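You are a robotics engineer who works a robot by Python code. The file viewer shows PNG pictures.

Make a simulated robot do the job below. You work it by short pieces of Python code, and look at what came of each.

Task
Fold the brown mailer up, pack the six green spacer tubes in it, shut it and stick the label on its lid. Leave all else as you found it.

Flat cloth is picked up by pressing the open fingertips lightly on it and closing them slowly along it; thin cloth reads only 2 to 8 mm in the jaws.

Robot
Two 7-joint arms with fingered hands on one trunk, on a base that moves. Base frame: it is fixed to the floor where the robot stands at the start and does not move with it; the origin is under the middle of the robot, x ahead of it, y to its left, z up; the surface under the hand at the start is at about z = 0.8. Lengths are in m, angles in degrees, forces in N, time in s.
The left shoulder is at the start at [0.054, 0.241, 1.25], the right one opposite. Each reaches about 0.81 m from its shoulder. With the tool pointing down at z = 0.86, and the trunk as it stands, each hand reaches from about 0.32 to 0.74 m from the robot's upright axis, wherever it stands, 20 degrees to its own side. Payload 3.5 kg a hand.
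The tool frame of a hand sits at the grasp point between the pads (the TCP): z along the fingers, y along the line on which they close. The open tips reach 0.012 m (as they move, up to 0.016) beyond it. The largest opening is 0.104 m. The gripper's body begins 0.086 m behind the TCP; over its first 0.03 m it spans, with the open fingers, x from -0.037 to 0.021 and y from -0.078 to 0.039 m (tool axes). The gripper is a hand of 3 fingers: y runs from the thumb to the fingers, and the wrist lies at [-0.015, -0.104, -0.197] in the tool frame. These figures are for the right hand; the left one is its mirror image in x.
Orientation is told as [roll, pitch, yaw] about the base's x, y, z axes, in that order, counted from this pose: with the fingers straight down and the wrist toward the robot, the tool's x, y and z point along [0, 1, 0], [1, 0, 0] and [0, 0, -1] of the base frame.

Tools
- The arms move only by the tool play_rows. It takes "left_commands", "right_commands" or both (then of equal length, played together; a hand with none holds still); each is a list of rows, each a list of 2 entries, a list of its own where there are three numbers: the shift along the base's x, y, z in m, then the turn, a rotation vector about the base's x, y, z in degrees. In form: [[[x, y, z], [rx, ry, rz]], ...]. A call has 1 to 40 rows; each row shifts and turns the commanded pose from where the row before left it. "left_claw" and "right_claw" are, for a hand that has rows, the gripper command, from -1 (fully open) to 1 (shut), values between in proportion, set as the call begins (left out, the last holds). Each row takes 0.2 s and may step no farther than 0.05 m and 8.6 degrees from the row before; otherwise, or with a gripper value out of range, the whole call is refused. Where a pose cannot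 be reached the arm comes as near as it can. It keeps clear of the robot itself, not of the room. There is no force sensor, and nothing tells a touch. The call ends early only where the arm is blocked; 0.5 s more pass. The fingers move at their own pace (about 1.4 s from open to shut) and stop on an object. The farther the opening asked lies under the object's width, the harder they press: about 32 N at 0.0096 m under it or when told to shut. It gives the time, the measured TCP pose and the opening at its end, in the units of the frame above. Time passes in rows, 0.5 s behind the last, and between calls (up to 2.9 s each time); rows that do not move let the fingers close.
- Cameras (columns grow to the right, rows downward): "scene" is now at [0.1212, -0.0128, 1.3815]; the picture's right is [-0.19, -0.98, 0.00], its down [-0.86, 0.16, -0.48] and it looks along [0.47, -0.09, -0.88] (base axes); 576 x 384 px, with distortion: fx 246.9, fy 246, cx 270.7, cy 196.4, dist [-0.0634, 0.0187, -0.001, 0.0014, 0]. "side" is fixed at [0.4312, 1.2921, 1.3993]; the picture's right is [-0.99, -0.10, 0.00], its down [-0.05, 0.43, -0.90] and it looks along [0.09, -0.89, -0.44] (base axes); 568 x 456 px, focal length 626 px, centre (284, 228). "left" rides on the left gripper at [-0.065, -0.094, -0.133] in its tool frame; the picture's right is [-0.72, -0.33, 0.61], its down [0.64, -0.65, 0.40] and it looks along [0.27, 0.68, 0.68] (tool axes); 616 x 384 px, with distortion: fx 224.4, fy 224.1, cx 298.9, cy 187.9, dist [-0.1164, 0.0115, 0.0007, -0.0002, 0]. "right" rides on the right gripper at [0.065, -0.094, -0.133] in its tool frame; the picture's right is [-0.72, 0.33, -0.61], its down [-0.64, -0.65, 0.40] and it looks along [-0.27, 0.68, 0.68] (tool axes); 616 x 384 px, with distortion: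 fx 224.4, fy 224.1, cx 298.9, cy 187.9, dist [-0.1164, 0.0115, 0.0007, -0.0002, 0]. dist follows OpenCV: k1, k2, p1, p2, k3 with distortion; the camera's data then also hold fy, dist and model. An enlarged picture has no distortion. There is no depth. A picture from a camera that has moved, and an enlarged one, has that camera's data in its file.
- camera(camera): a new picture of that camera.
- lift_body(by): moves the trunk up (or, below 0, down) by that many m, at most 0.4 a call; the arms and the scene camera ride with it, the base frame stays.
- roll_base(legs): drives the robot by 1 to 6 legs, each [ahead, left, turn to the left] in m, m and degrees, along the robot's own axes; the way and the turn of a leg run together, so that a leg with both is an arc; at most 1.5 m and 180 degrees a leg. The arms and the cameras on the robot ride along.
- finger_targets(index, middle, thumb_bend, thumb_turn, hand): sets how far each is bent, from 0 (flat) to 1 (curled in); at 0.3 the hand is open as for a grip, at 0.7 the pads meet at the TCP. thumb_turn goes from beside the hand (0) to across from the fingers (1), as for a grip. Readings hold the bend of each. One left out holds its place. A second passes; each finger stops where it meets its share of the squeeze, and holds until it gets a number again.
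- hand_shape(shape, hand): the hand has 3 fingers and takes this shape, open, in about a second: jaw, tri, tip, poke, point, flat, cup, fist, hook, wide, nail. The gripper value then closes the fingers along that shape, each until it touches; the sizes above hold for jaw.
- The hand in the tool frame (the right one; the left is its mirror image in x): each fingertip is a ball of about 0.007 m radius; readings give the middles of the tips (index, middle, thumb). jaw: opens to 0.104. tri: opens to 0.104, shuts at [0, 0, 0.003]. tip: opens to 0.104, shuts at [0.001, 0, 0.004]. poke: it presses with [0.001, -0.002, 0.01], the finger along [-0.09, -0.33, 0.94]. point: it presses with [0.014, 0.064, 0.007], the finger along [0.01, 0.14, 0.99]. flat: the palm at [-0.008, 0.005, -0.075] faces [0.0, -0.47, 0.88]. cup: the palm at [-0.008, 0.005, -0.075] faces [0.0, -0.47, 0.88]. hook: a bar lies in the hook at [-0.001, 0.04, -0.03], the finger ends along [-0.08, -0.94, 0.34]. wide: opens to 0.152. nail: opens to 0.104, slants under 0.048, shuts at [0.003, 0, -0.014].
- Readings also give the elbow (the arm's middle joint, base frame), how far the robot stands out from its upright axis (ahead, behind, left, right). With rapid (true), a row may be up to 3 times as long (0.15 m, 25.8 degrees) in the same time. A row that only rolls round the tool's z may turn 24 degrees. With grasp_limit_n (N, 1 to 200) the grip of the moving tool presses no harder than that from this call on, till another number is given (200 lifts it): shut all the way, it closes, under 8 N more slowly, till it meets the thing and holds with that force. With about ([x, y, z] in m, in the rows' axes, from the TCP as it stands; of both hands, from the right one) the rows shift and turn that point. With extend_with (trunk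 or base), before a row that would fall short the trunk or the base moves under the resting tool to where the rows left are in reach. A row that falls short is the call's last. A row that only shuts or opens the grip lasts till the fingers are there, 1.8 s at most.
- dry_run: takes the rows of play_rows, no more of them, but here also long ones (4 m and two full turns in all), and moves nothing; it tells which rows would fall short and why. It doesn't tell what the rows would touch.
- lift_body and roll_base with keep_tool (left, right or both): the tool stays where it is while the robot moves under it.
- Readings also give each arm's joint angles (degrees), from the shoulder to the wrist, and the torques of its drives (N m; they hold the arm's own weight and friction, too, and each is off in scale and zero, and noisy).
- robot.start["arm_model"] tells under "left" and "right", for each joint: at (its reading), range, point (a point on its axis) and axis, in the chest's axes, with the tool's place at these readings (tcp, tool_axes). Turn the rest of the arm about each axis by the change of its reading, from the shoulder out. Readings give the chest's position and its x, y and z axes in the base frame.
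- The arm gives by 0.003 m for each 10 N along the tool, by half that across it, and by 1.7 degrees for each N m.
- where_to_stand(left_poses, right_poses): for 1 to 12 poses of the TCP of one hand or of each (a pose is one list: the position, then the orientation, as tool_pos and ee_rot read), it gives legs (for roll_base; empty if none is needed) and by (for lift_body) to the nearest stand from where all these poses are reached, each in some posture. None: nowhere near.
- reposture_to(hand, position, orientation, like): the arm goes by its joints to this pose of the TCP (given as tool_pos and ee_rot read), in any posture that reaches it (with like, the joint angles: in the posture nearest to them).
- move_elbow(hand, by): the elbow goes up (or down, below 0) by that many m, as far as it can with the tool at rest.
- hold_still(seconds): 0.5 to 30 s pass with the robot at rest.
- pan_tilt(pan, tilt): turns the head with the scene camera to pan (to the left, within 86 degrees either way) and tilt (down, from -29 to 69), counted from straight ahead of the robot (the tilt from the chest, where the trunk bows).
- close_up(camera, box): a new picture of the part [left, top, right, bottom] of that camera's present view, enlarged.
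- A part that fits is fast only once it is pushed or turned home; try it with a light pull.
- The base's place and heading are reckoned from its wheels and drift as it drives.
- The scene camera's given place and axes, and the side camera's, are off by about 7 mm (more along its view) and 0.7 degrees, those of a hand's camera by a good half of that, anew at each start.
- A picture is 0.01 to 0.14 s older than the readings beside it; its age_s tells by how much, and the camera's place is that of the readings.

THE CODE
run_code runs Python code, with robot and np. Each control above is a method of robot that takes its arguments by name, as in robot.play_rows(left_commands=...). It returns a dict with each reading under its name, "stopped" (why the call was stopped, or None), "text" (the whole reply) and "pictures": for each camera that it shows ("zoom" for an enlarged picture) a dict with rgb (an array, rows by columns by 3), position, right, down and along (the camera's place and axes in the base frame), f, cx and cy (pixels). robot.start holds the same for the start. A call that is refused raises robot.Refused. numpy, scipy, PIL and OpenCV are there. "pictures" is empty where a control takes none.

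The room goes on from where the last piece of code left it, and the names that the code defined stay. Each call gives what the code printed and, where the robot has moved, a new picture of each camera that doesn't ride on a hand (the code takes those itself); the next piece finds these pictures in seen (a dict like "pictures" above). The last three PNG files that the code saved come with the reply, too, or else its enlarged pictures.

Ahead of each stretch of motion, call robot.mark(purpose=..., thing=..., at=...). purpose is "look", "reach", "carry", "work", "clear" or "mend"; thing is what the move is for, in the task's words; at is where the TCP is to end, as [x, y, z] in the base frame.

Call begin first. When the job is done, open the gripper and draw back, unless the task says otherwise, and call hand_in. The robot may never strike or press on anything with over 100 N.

Request:
begin()

```text
The code runs in /workdir/runs/start0.
t: 0.0
left_tool_pos: [0.4012, 0.0806, 0.987]
left_ee_rot: [-0.1, 0.0, 0.0]
left_gripper_width: 0.1039
left_shape: jaw
left_bend: [0.3, 0.3, 0.3, 0.97]
left_fingertips: [[-0.0066, 0.0582, 0.0033], [0.0105, 0.0582, 0.0039], [0.0002, -0.0589, 0.002]]
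left_joint angles: [22.1, -2.3, -32.9, 131.7, -14.0, -114.9, 24.7]
left_joint torques: [6.14, -3.51, 0.22, 2.72, -0.05, 0.78, 0.01]
left_elbow: [0.1642, 0.2135, 0.9693]
right_tool_pos: [0.4438, -0.2675, 0.9204]
right_ee_rot: [0.0, 0.1, 0.0]
right_gripper_width: 0.1035
right_shape: jaw
right_bend: [0.3, 0.3, 0.3, 0.97]
right_fingertips: [[0.0068, 0.0576, 0.0027], [-0.0111, 0.0589, 0.004], [0.0003, -0.0593, 0.0019]]
right_joint angles: [11.3, 25.6, -6.6, 125.3, 17.9, -89.7, 19.5]
right_joint torques: [6.76, 3.77, 2.49, 4.95, -0.2, 0.51, -0.1]
right_elbow: [0.1119, -0.3656, 0.9806]
trunk travel left (down, up): [-0.346, 0.408]
robot x, y, heading: [-0.0026, 0.0016, -0.0]
stands out: [0.52, 0.24, 0.301, 0.435]
chest position: [0.033, 0.0002, 1.2519]
chest axes: [[0.9956, 0.0, -0.0934], [0.0, 1.0, 0.0], [0.0934, 0.0, 0.9956]]
head pan, tilt: [-10.7, 61.4]
at 0 s; pictures: scene, side
```

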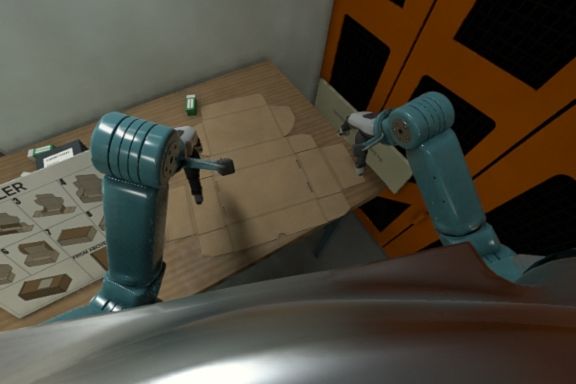

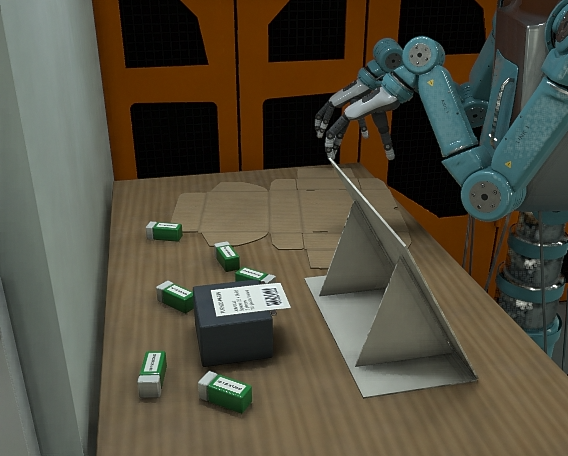

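```python
from PIL import Image
import cv2
print(robot.start.keys())
for k,v in robot.start['pictures'].items():
    print(k,{a:b for a,b in v.items() if a!='rgb'})
print(robot.start['arm_model'])
def save(p,n,s=1):
    im=Image.fromarray(p['rgb'])
    if s!=1: im=im.resize((int(im.width*s),int(im.height*s)),Image.LANCZOS)
    im.save(n)
r=robot.close_up(camera='scene',box=[0,140,180,330]); z1=r['pictures']['zoom']; save(z1,'a.png'); print(z1['rgb'].shape)
r=robot.close_up(camera='scene',box=[150,70,390,270]); z2=r['pictures']['zoom']; save(z2,'b.png')
r=robot.close_up(camera='side',box=[130,140,430,300]); z3=r['pictures']['zoom']; save(z3,'c.png')
print(r['text'])
```

```text
dict_keys(['stopped', 'text', 't', 'left_tool_pos', 'left_ee_rot', 'left_gripper_width', 'left_shape', 'left_bend', 'left_fingertips', 'left_joint angles', 'left_joint torques', 'left_elbow', 'right_tool_pos', 'right_ee_rot', 'right_gripper_width', 'right_shape', 'right_bend', 'right_fingertips', 'right_joint angles', 'right_joint torques', 'right_elbow', 'trunk travel left (down, up)', 'robot x, y, heading', 'stands out', 'chest position', 'chest axes', 'head pan, tilt', 'pictures', 'arm_model'])
scene {'position': array([ 0.1212, -0.0128,  1.3815]), 'right': array([-0.1861, -0.9825,  0.    ]), 'down': array([-0.8626,  0.1634, -0.4788]), 'along': array([ 0.4704, -0.0891, -0.8779]), 'f': 246.9, 'cx': 270.7, 'cy': 196.4, 'fy': 246.0, 'dist': array([-0.0634,  0.0187, -0.001 ,  0.0014,  0.    ]), 'model': 'radial', 'age_s': 0.116}
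right {'position': array([ 0.3494, -0.2035,  1.0532]), 'right': array([ 0.327 , -0.7183,  0.6141]), 'down': array([-0.6524, -0.6417, -0.4032]), 'along': array([ 0.6837, -0.2687, -0.6785]), 'f': 224.4, 'cx': 298.9, 'cy': 187.9, 'fy': 224.1, 'dist': array([-0.1164,  0.0115,  0.0007, -0.0002,  0.    ]), 'model': 'radial', 'age_s': 0.126}
left {'position': array([0.3082, 0.0151, 1.1211]), 'right': array([-0.327 , -0.7192, -0.6131]), 'down': array([-0.6526,  0.6411, -0.404 ]), 'along': array([ 0.6835,  0.268 , -0.6789]), 'f': 224.4, 'cx': 298.9, 'cy': 187.9, 'fy': 224.1, 'dist': array([-0.1164,  0.0115,  0.0007, -0.0002,  0.    ]), 'model': 'radial', 'age_s': 0.118}
side {'position': array([0.4312, 1.2921, 1.3993]), 'right': array([-0.9947, -0.1032,  0.    ]), 'down': array([-0.0451,  0.4345, -0.8996]), 'along': array([ 0.0928, -0.8948, -0.4368]), 'f': 626.4, 'cx': 284.0, 'cy': 228.0, 'age_s': 0.108}
{'left': {'at': [22.07, -2.27, -32.94, 131.66, -14.02, -114.87, 24.73], 'range': [[-66.0, 170.0], [-23.0, 147.0], [-147.0, 147.0], [2.0, 144.0], [-164.0, 164.0], [-115.0, 115.0], [-172.0, 172.0]], 'point': [[0.02, 0.1735, 0.0], [0.02, 0.2405, 0.0], [0.054, 0.2369, -0.0838], [0.1553, 0.213, -0.2697], [0.2071, 0.1679, -0.206], [0.2687, 0.0961, -0.0421], [0.3058, 0.0961, -0.0827]], 'axis': [[0.0, -1.0, 0.0], [0.9268, 0.0, 0.3757], [-0.3754, 0.0396, 0.926], [-0.5164, -0.8386, -0.1735], [-0.3256, 0.3796, -0.866], [-0.3092, -0.9083, -0.2819], [-0.6737, -0.0001, 0.739]], 'slides': [False, False, False, False, False, False, False], 'tcp': [0.3911, 0.081, -0.2287], 'tool_axes': [[0.0, 1.0, 0.0001], [0.9956, 0.0, 0.0933], [0.0933, 0.0001, -0.9956]]}, 'right': {'at': [11.29, 25.55, -6.6, 125.33, 17.92, -89.65, 19.48], 'range': [[-66.0, 170.0], [-23.0, 147.0], [-147.0, 147.0], [2.0, 144.0],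 [-164.0, 164.0], [-115.0, 115.0], [-172.0, 172.0]], 'point': [[0.02, -0.1735, 0.0], [0.02, -0.2405, 0.0], [0.036, -0.2796, -0.0801], [0.1015, -0.3676, -0.2626], [0.1844, -0.3463, -0.2248], [0.3171, -0.283, -0.1054], [0.3541, -0.283, -0.1461]], 'axis': [[0.0, -1.0, 0.0], [-0.9807, 0.0, -0.1958], [0.1766, -0.4313, -0.8847], [0.0288, -0.8962, 0.4427], [0.7006, 0.334, 0.6306], [0.2468, -0.9426, 0.2251], [0.6737, 0.0, -0.739]], 'slides': [False, False, False, False, False, False, False], 'tcp': [0.4395, -0.268, -0.292], 'tool_axes': [[-0.0003, 1.0, -0.0004], [0.9956, 0.0004, 0.0934], [0.0934, -0.0003, -0.9956]]}}
(384, 576, 3)
1.89 times; it has an f, cx and cy of its own
at 0 s; pictures: a.png, b.png, c.png
```

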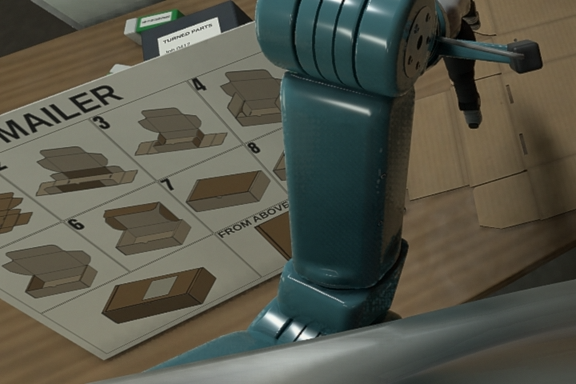

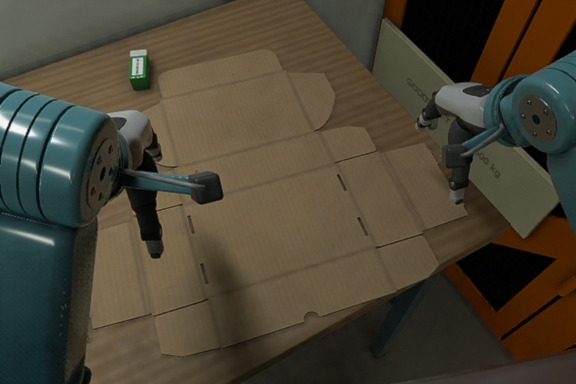

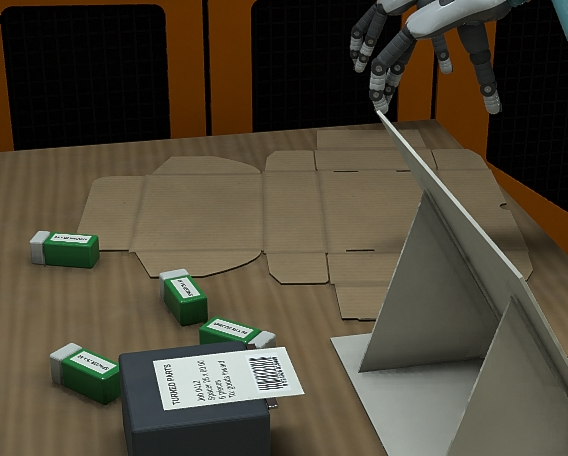

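```python
l=robot.camera(camera='left')['pictures']['left']; r_=robot.camera(camera='right')['pictures']['right']
save(l,'a.png',2); save(r_,'b.png',2)
r=robot.close_up(camera='scene',box=[0,170,120,320]); save(r['pictures']['zoom'],'c.png',2)
```

```text
at 0 s; pictures: a.png, b.png, c.png
```

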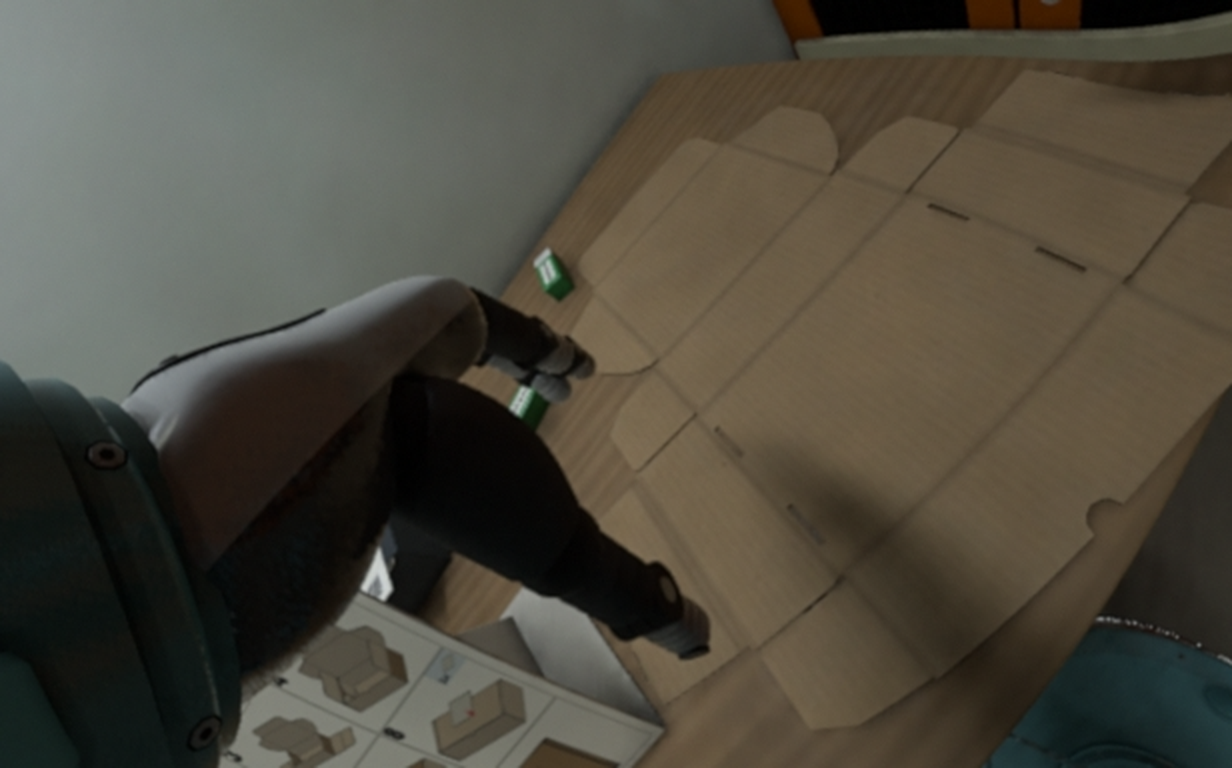

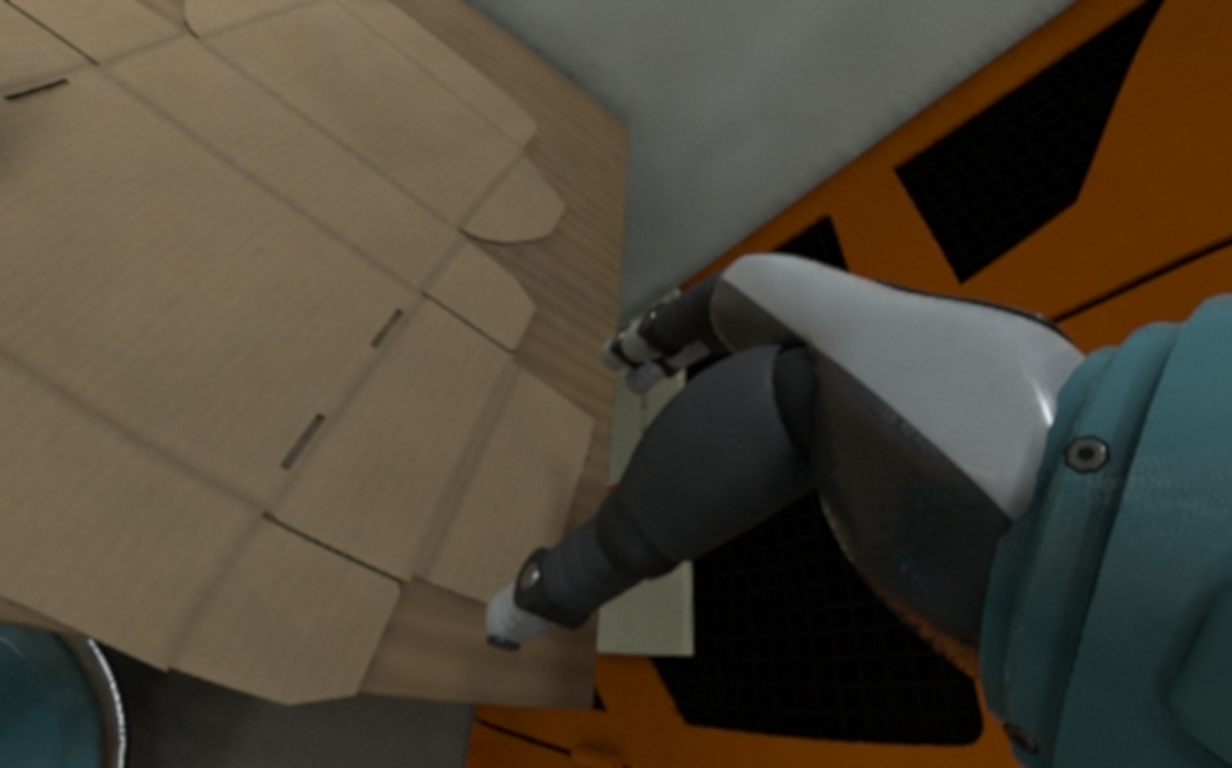

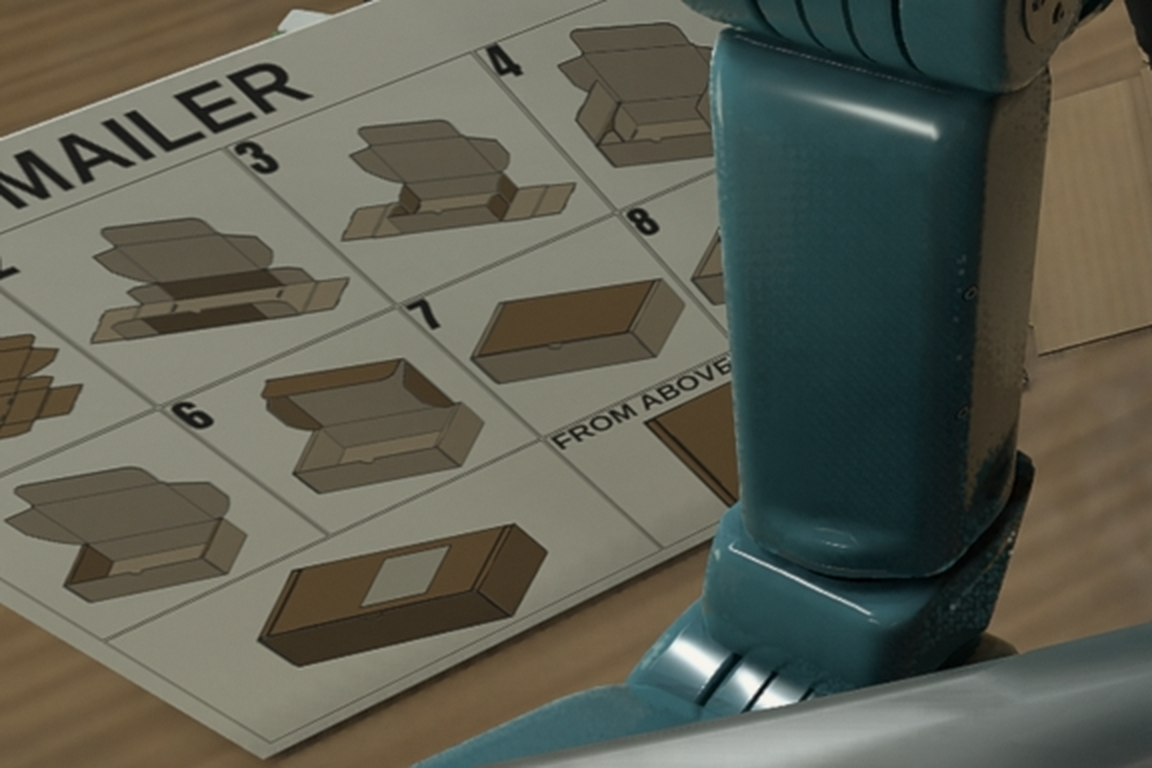

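```python
import numpy as np
from scipy.spatial.transform import Rotation as Rot
def camR(p): return np.array([p['right'],p['down'],p['along']],float)
def proj(p,P):
    P=np.asarray(P,float); sh=P.shape[:-1]; P=P.reshape(-1,3)
    q=(P-np.asarray(p['position']))@camR(p).T
    x=q[:,0]/q[:,2]; y=q[:,1]/q[:,2]
    d=p.get('dist',None)
    bad=(q[:,2]<=0)
    if d is not None:
        k1,k2,p1,p2,k3=d; r2=x*x+y*y
        bad|=r2>4.5
        s=1+k1*r2+k2*r2*r2+k3*r2**3
        x,y=x*s+2*p1*x*y+p2*(r2+2*x*x), y*s+p1*(r2+2*y*y)+2*p2*x*y
    u=p['f']*x+p['cx']; v=p.get('fy',p['f'])*y+p['cy']
    u[bad]=-1e4; v[bad]=-1e4
    return np.stack([u,v],-1).reshape(sh+(2,))
def ray(p,uv):
    x=(uv[0]-p['cx'])/p['f']; y=(uv[1]-p['cy'])/p.get('fy',p['f'])
    d=p.get('dist',None)
    if d is not None:
        k1,k2,p1,p2,k3=d; x0,y0=x,y
        for i in range(50):
            r2=x*x+y*y; s=1+k1*r2+k2*r2*r2+k3*r2**3
            x,y=(x0-2*p1*x*y-p2*(r2+2*x*x))/s,(y0-p1*(r2+2*y*y)-2*p2*x*y)/s
    v=camR(p).T@np.array([x,y,1.]); return np.asarray(p['position'],float),v/np.linalg.norm(v)
def onz(p,uv,z):
    o,d=ray(p,uv); return o+d*(z-o[2])/d[2]
def tri(obs):
    A=np.zeros((3,3));b=np.zeros(3);rs=[ray(p,uv) for p,uv in obs]
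    for o,d in rs:
        M=np.eye(3)-np.outer(d,d);A+=M;b+=M@o
    X=np.linalg.solve(A,b)
    return X,[float(np.linalg.norm(np.cross(X-o,d))) for o,d in rs]
def ortho(p,z,xr,yr,res=0.001,grid=0.05):
    xs=np.arange(xr[1],xr[0],-res); ys=np.arange(yr[1],yr[0],-res)
    X,Y=np.meshgrid(xs,ys,indexing='ij'); P=np.stack([X,Y,np.full_like(X,z)],-1)
    uv=proj(p,P).astype(np.float32)
    im=cv2.remap(p['rgb'],uv[...,0],uv[...,1],cv2.INTER_CUBIC)
    im=np.clip(im.astype(float)*1.5,0,255).astype(np.uint8)
    if grid:
        for x in np.arange(np.ceil(xr[0]/grid)*grid,xr[1],grid):
            i=int(round((xr[1]-x)/res)); cv2.line(im,(0,i),(12,i),(255,255,0),1); cv2.putText(im,'%.2f'%x,(14,i+4),0,0.4,(255,255,0),1)
        for y in np.arange(np.ceil(yr[0]/grid)*grid,yr[1],grid):
            j=int(round((yr[1]-y)/res)); cv2.line(im,(j,0),(j,12),(255,255,0),1); cv2.putText(im,'%.2f'%y,(j-15,24),0,0.4,(255,255,0),1)
            for x in np.arange(np.ceil(xr[0]/grid)*grid,xr[1],grid):
                i=int(round((xr[1]-x)/res)); cv2.circle(im,(j,i),1,(0,255,255),-1)
    return im
L0,R0=l,r_
S0=robot.start['pictures']['scene']; D0=robot.start['pictures']['side']
# right front notch point (cut between ear and side wall meets base corner)
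print(tri([(L0,(1127/2,281/2)),(R0,(264/2,514/2)),(z2,(376,247))]))
print(tri([(L0,(907/2,192/2)),(R0,(425/2,294/2)),(z2,(335,161))]))
print(tri([(L0,(696/2,414/2)),(R0,(98/2,64/2))]))
Image.fromarray(ortho(z2,0.8,(0.2,0.85),(-0.4,0.4),0.0007)).save('a.png')
Image.fromarray(ortho(L0,0.8,(0.2,0.85),(-0.4,0.4),0.0007)).save('b.png')
Image.fromarray(ortho(D0,0.8,(0.1,0.9),(-0.4,0.8),0.001)).save('c.png')
```

```text
(array([ 0.3866996 , -0.18437846,  0.82211747]), [0.003880579103736959, 0.0027125025283292028, 0.005364894627746845])
(array([ 0.54626962, -0.16533479,  0.81374179]), [0.0032324343277761953, 0.003944747848257141, 0.0071703434179390905])
(array([0.51101451, 0.07530946, 0.81041009]), [0.0004886871681865641, 0.0004886871681867159])
at 0 s; pictures: a.png, b.png, c.png
```

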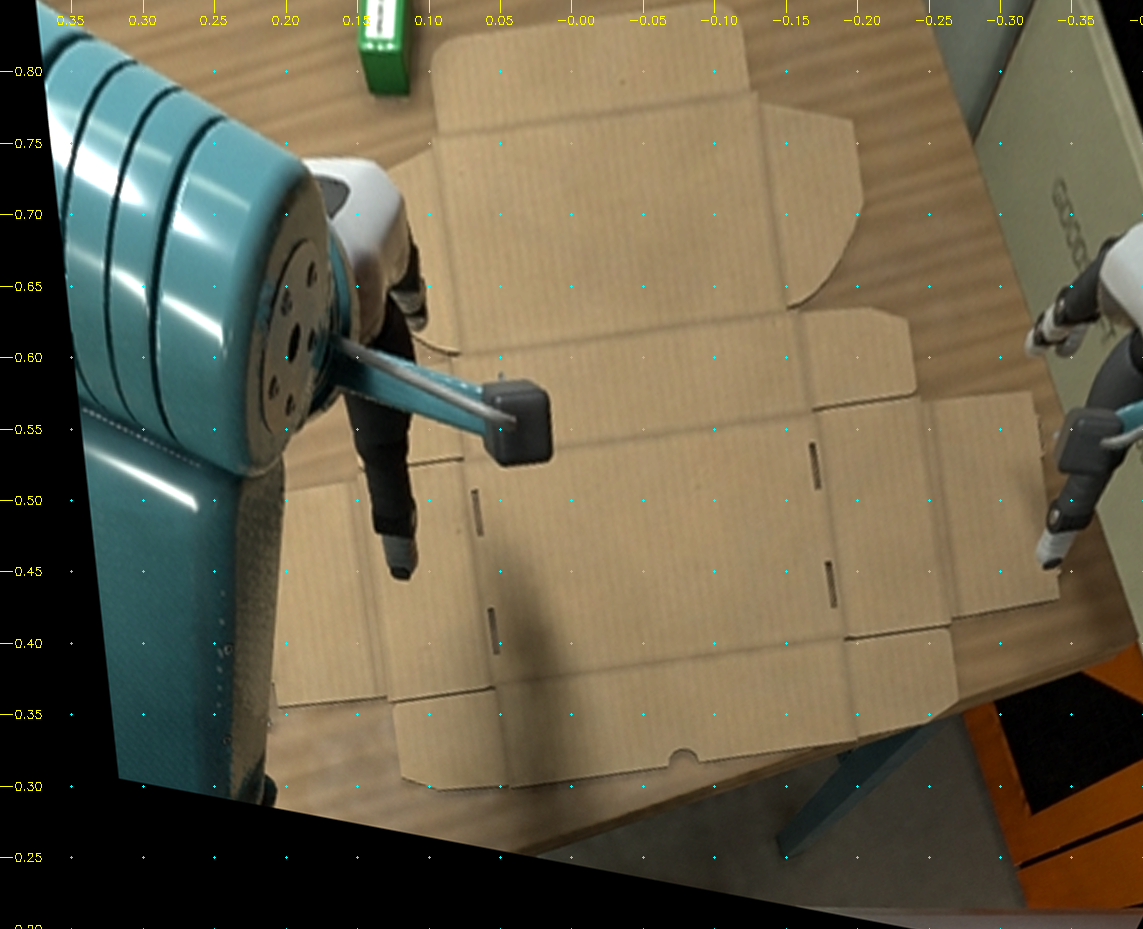

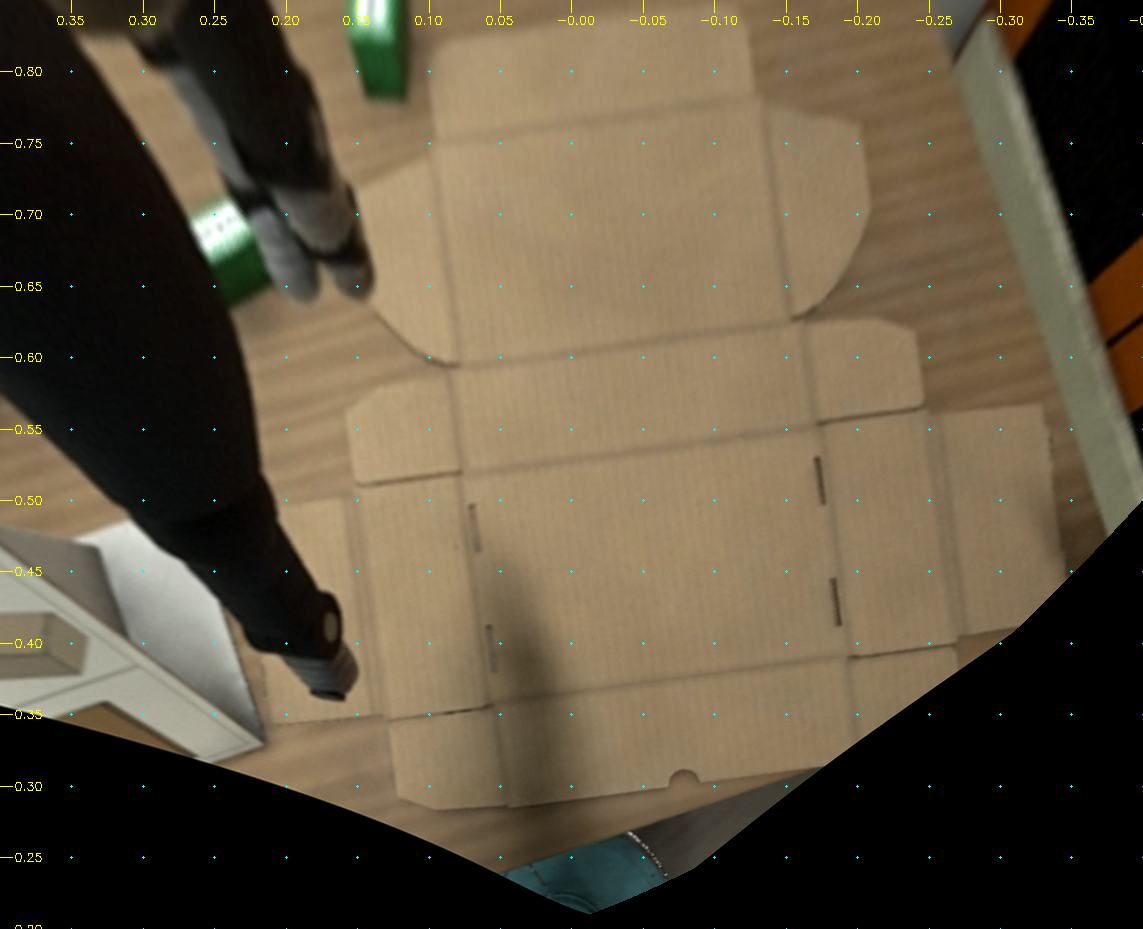

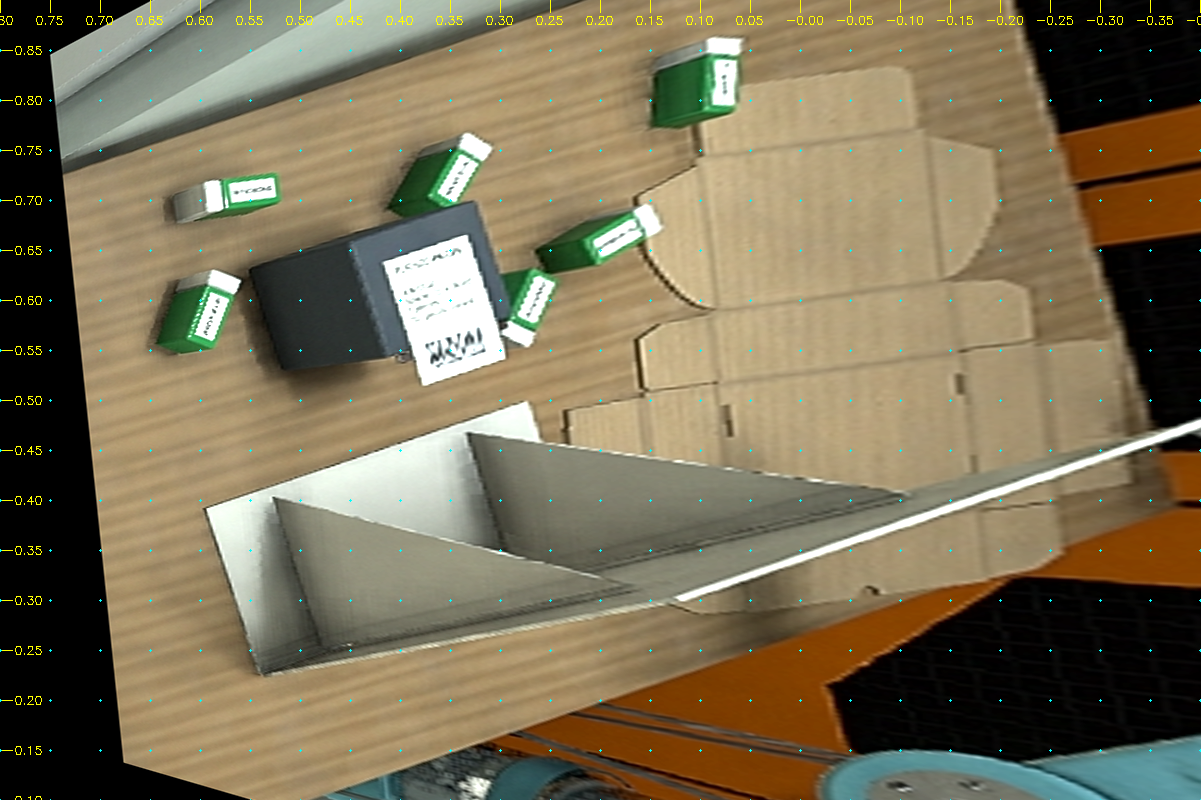

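```python
def zoom(cam,box,name=None,s=1,gain=1.0):
    p=robot.close_up(camera=cam,box=[int(b) for b in box])['pictures']['zoom']
    if name:
        im=Image.fromarray(np.clip(p['rgb'].astype(float)*gain,0,255).astype(np.uint8))
        if s!=1: im=im.resize((int(im.width*s),int(im.height*s)),Image.LANCZOS)
        im.save(name)
    return p
a=zoom('side',[170,195,290,285],'a.png',2,1.4)
b=zoom('side',[255,200,375,290],'b.png',2,1.4)
c=zoom('side',[290,70,410,170],'c.png',2,1.4)
```

```text
at 0 s; pictures: a.png, b.png, c.png
```

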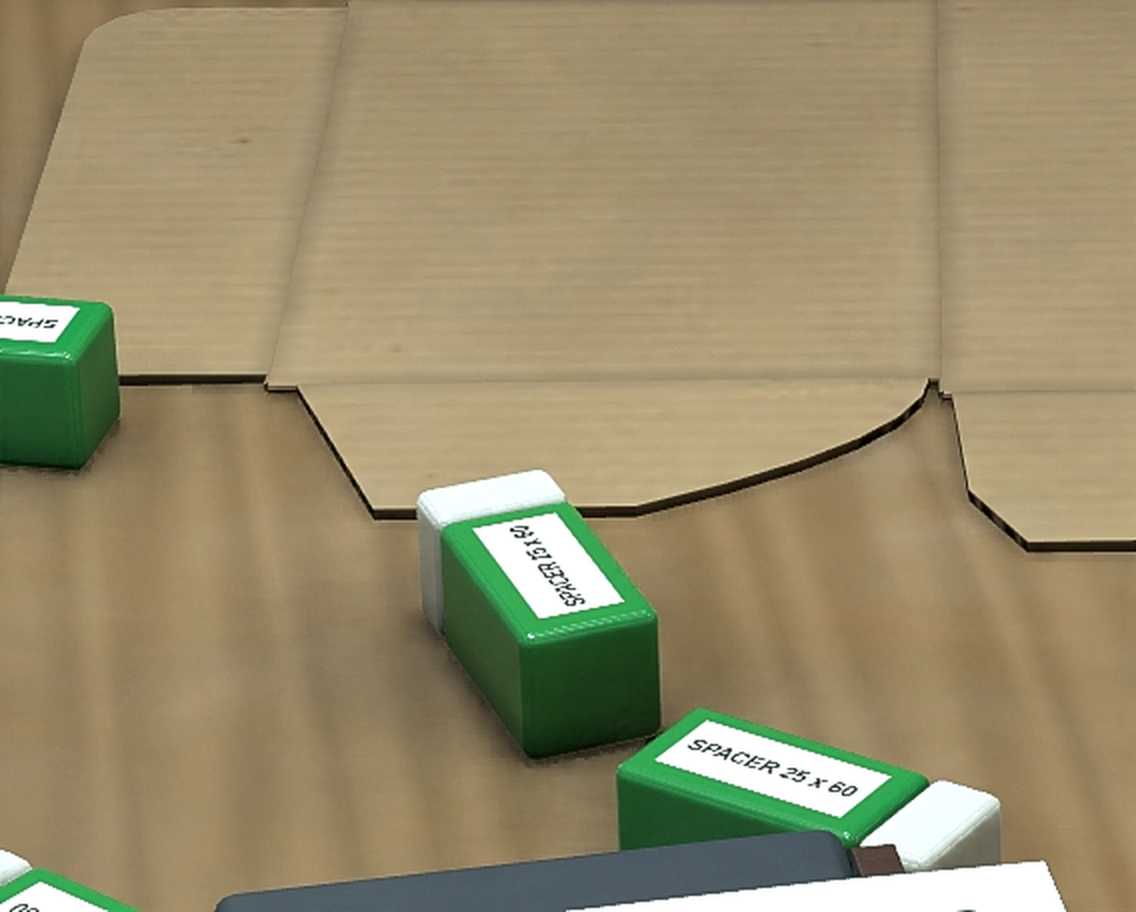

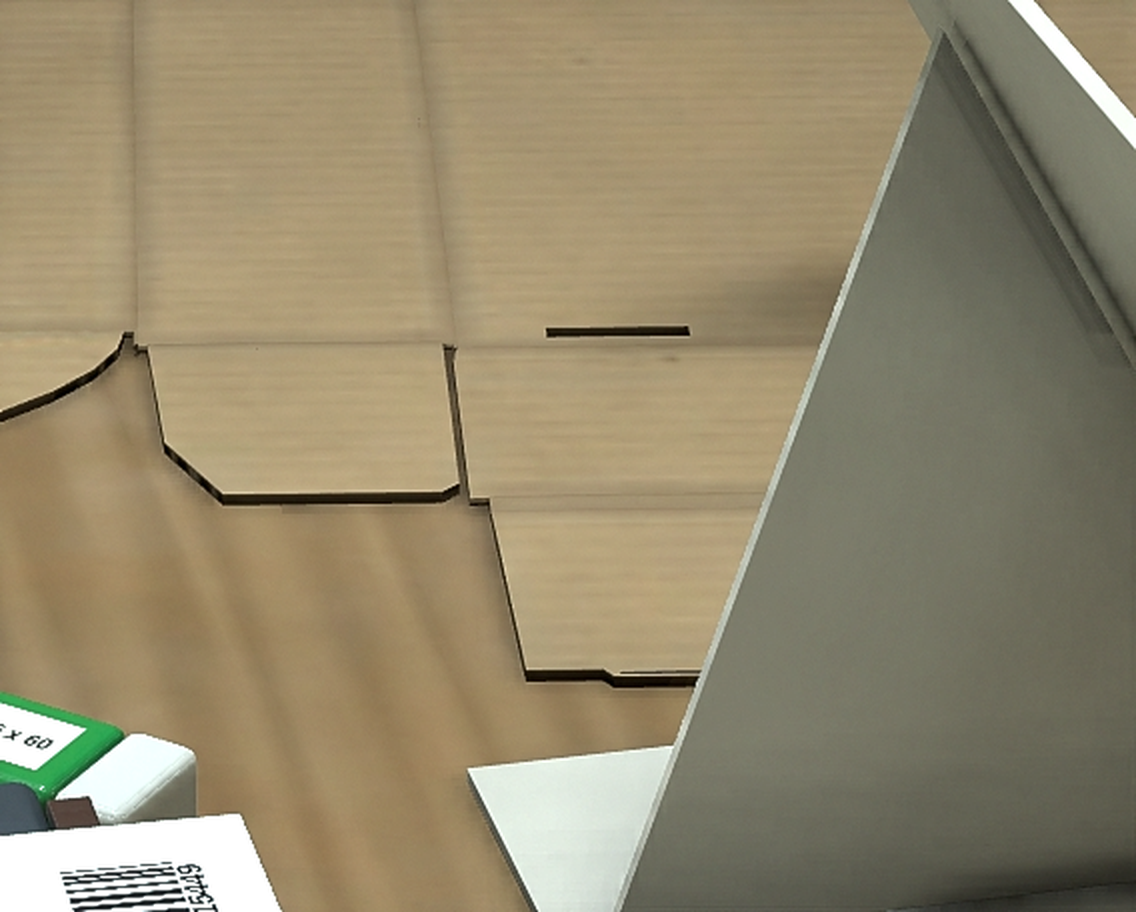

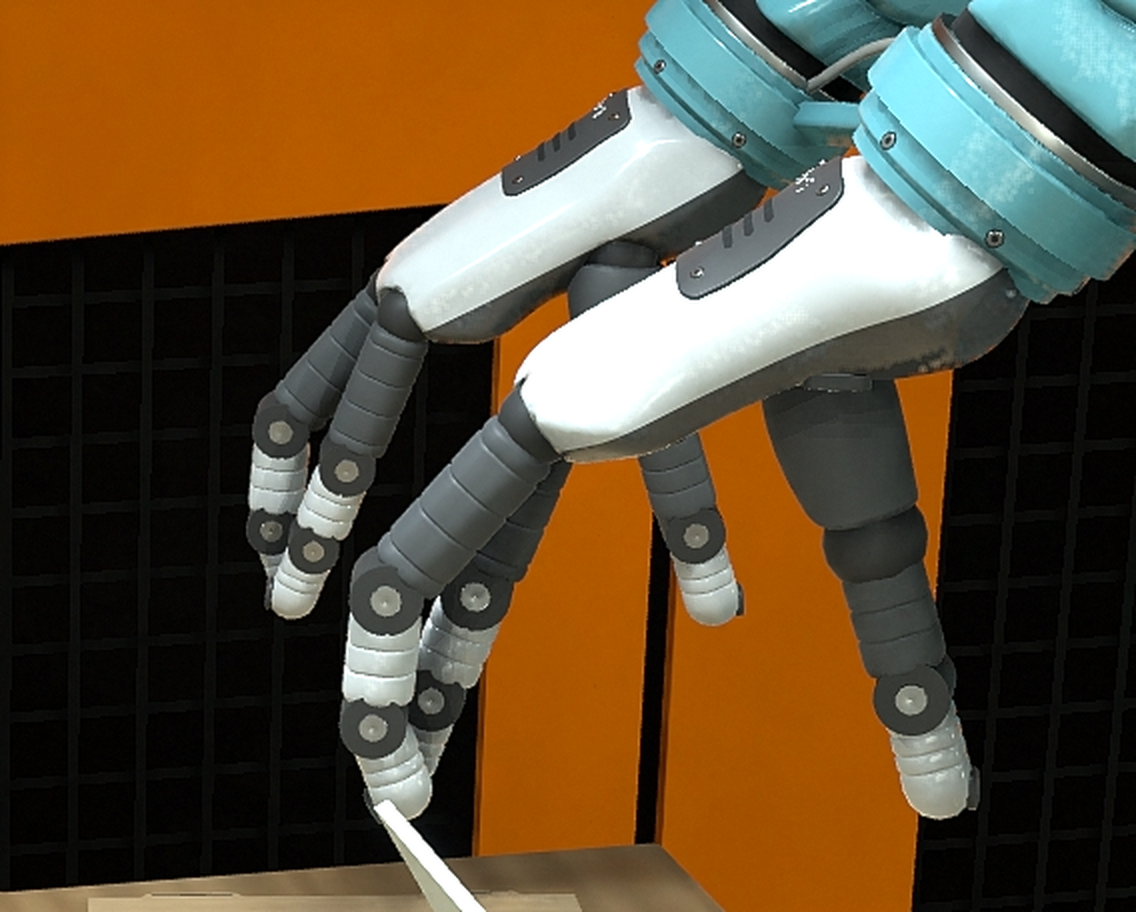

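```python
a=zoom('right',[180,140,350,340],'a.png',2,1.6)
b=zoom('left',[280,240,480,384],'b.png',2,1.6)
c=zoom('left',[150,280,350,384],'c.png',2,1.6)
```

```text
at 0 s; pictures: a.png, b.png, c.png
```

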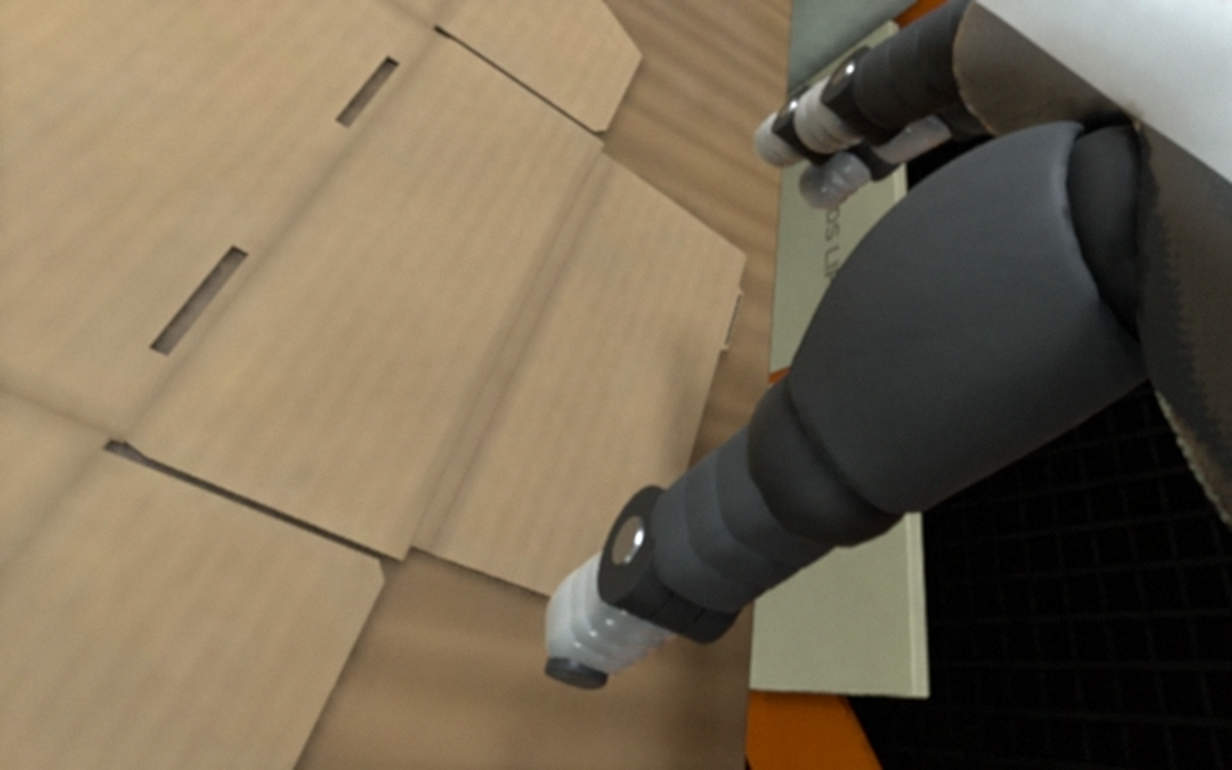

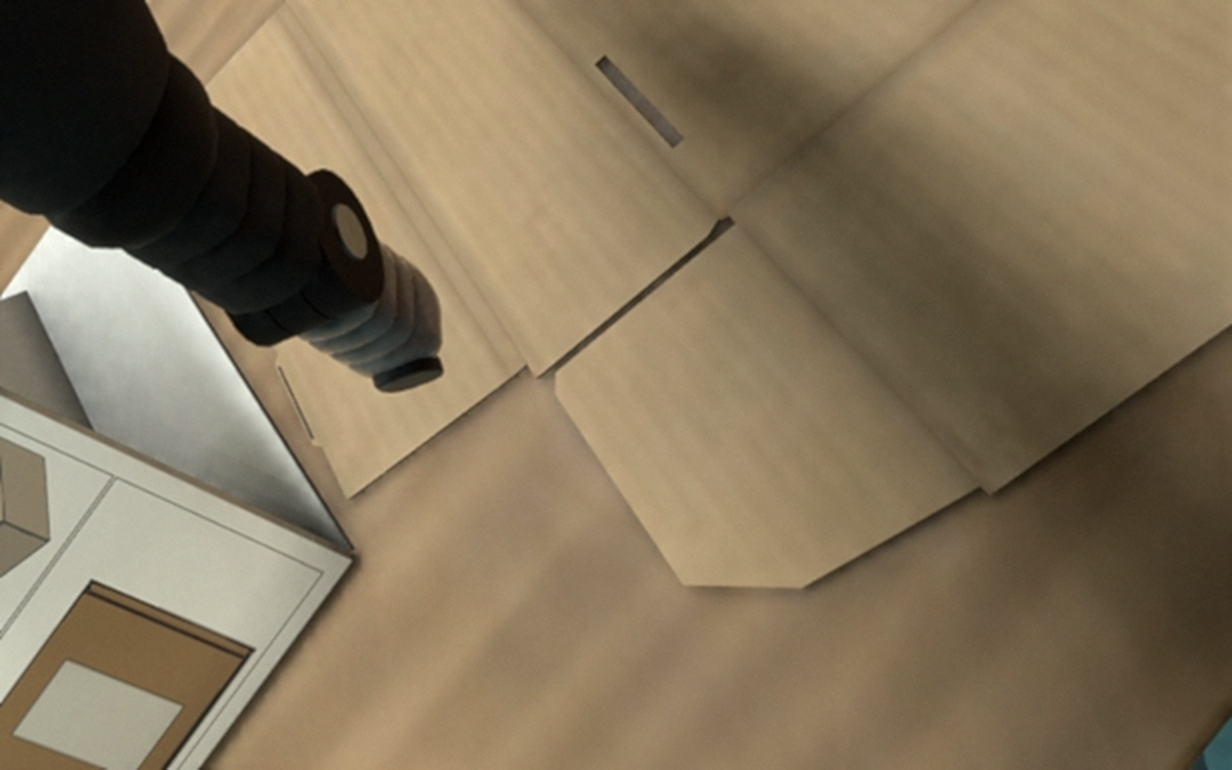

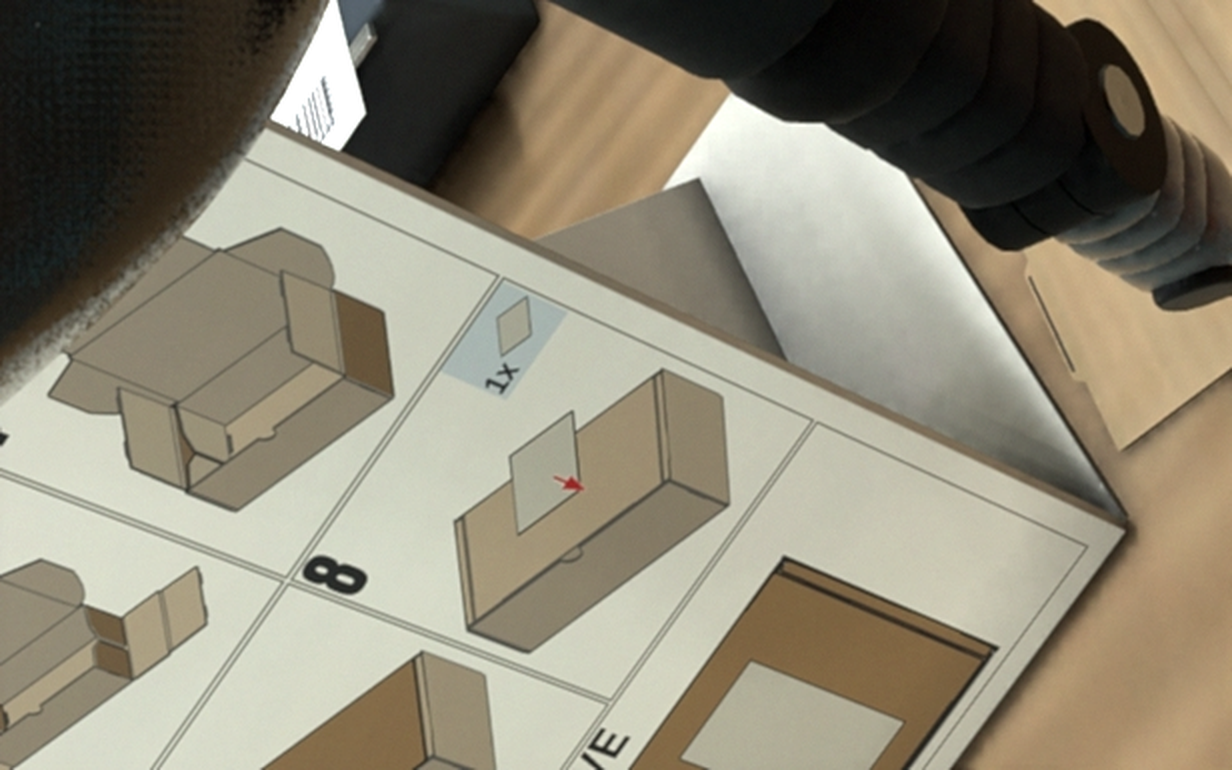

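```python
SIZE={'scene':(576,384),'side':(568,456),'left':(616,384),'right':(616,384)}
def tiles(cam,box,w=130):
    W,H=SIZE[cam]; h=w*H/W; out=[]
    nx=max(1,int(np.ceil((box[2]-box[0]-w)/(w*0.8)))+1); ny=max(1,int(np.ceil((box[3]-box[1]-h)/(h*0.8)))+1)
    for x in np.linspace(box[0],max(box[0],box[2]-w),nx):
        for y in np.linspace(box[1],max(box[1],box[3]-h),ny):
            out.append(zoom(cam,[x,y,min(W,x+w),min(H,y+h)]))
    return out
def mosaic(ps,P):
    acc=np.zeros(P.shape[:2]+(3,));ws=np.zeros(P.shape[:2])
    for p in ps:
        uv=proj(p,P).astype(np.float32); H,W=p['rgb'].shape[:2]
        w=np.clip(np.minimum(np.minimum(uv[...,0],W-1-uv[...,0]),np.minimum(uv[...,1],H-1-uv[...,1])),0,40)
        if w.max()<=0: continue
        acc+=cv2.remap(p['rgb'],uv[...,0],uv[...,1],cv2.INTER_CUBIC)*w[...,None]; ws+=w
    return acc/np.maximum(ws,1e-6)[...,None]
def gridP(z,xr,yr,res):
    xs=np.arange(xr[1],xr[0],-res); ys=np.arange(yr[1],yr[0],-res)
    X,Y=np.meshgrid(xs,ys,indexing='ij'); return np.stack([X,Y,np.full_like(X,z)],-1)
T0={'scene':tiles('scene',[150,85,370,265]),'left':tiles('left',[280,30,616,375]),'right':tiles('right',[0,0,310,360]),'side':tiles('side',[165,160,420,275])}
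print({k:len(v) for k,v in T0.items()})
print({a:b for a,b in T0['left'][0].items() if a!='rgb'})
print(robot.camera(camera='side')['text'])
P=gridP(0.81,(0.27,0.85),(-0.36,0.25),0.0005)
M0={k:mosaic(v,P) for k,v in T0.items()}
for k,n in zip(['scene','left','right'],'abc'):
    Image.fromarray(np.clip(M0[k]*1.6,0,255).astype(np.uint8)).save(n+'.png')
```

```text
{'scene': 6, 'left': 18, 'right': 18, 'side': 6}
{'position': array([0.3082, 0.0151, 1.1211]), 'right': array([-0.327 , -0.7192, -0.6131]), 'down': array([-0.6526,  0.6411, -0.404 ]), 'along': array([ 0.6835,  0.268 , -0.6789]), 'f': 888.7, 'cx': 103.7, 'cy': 694.9, 'age_s': 0.118}
taken
at 0 s; pictures: a.png, b.png, c.png
```

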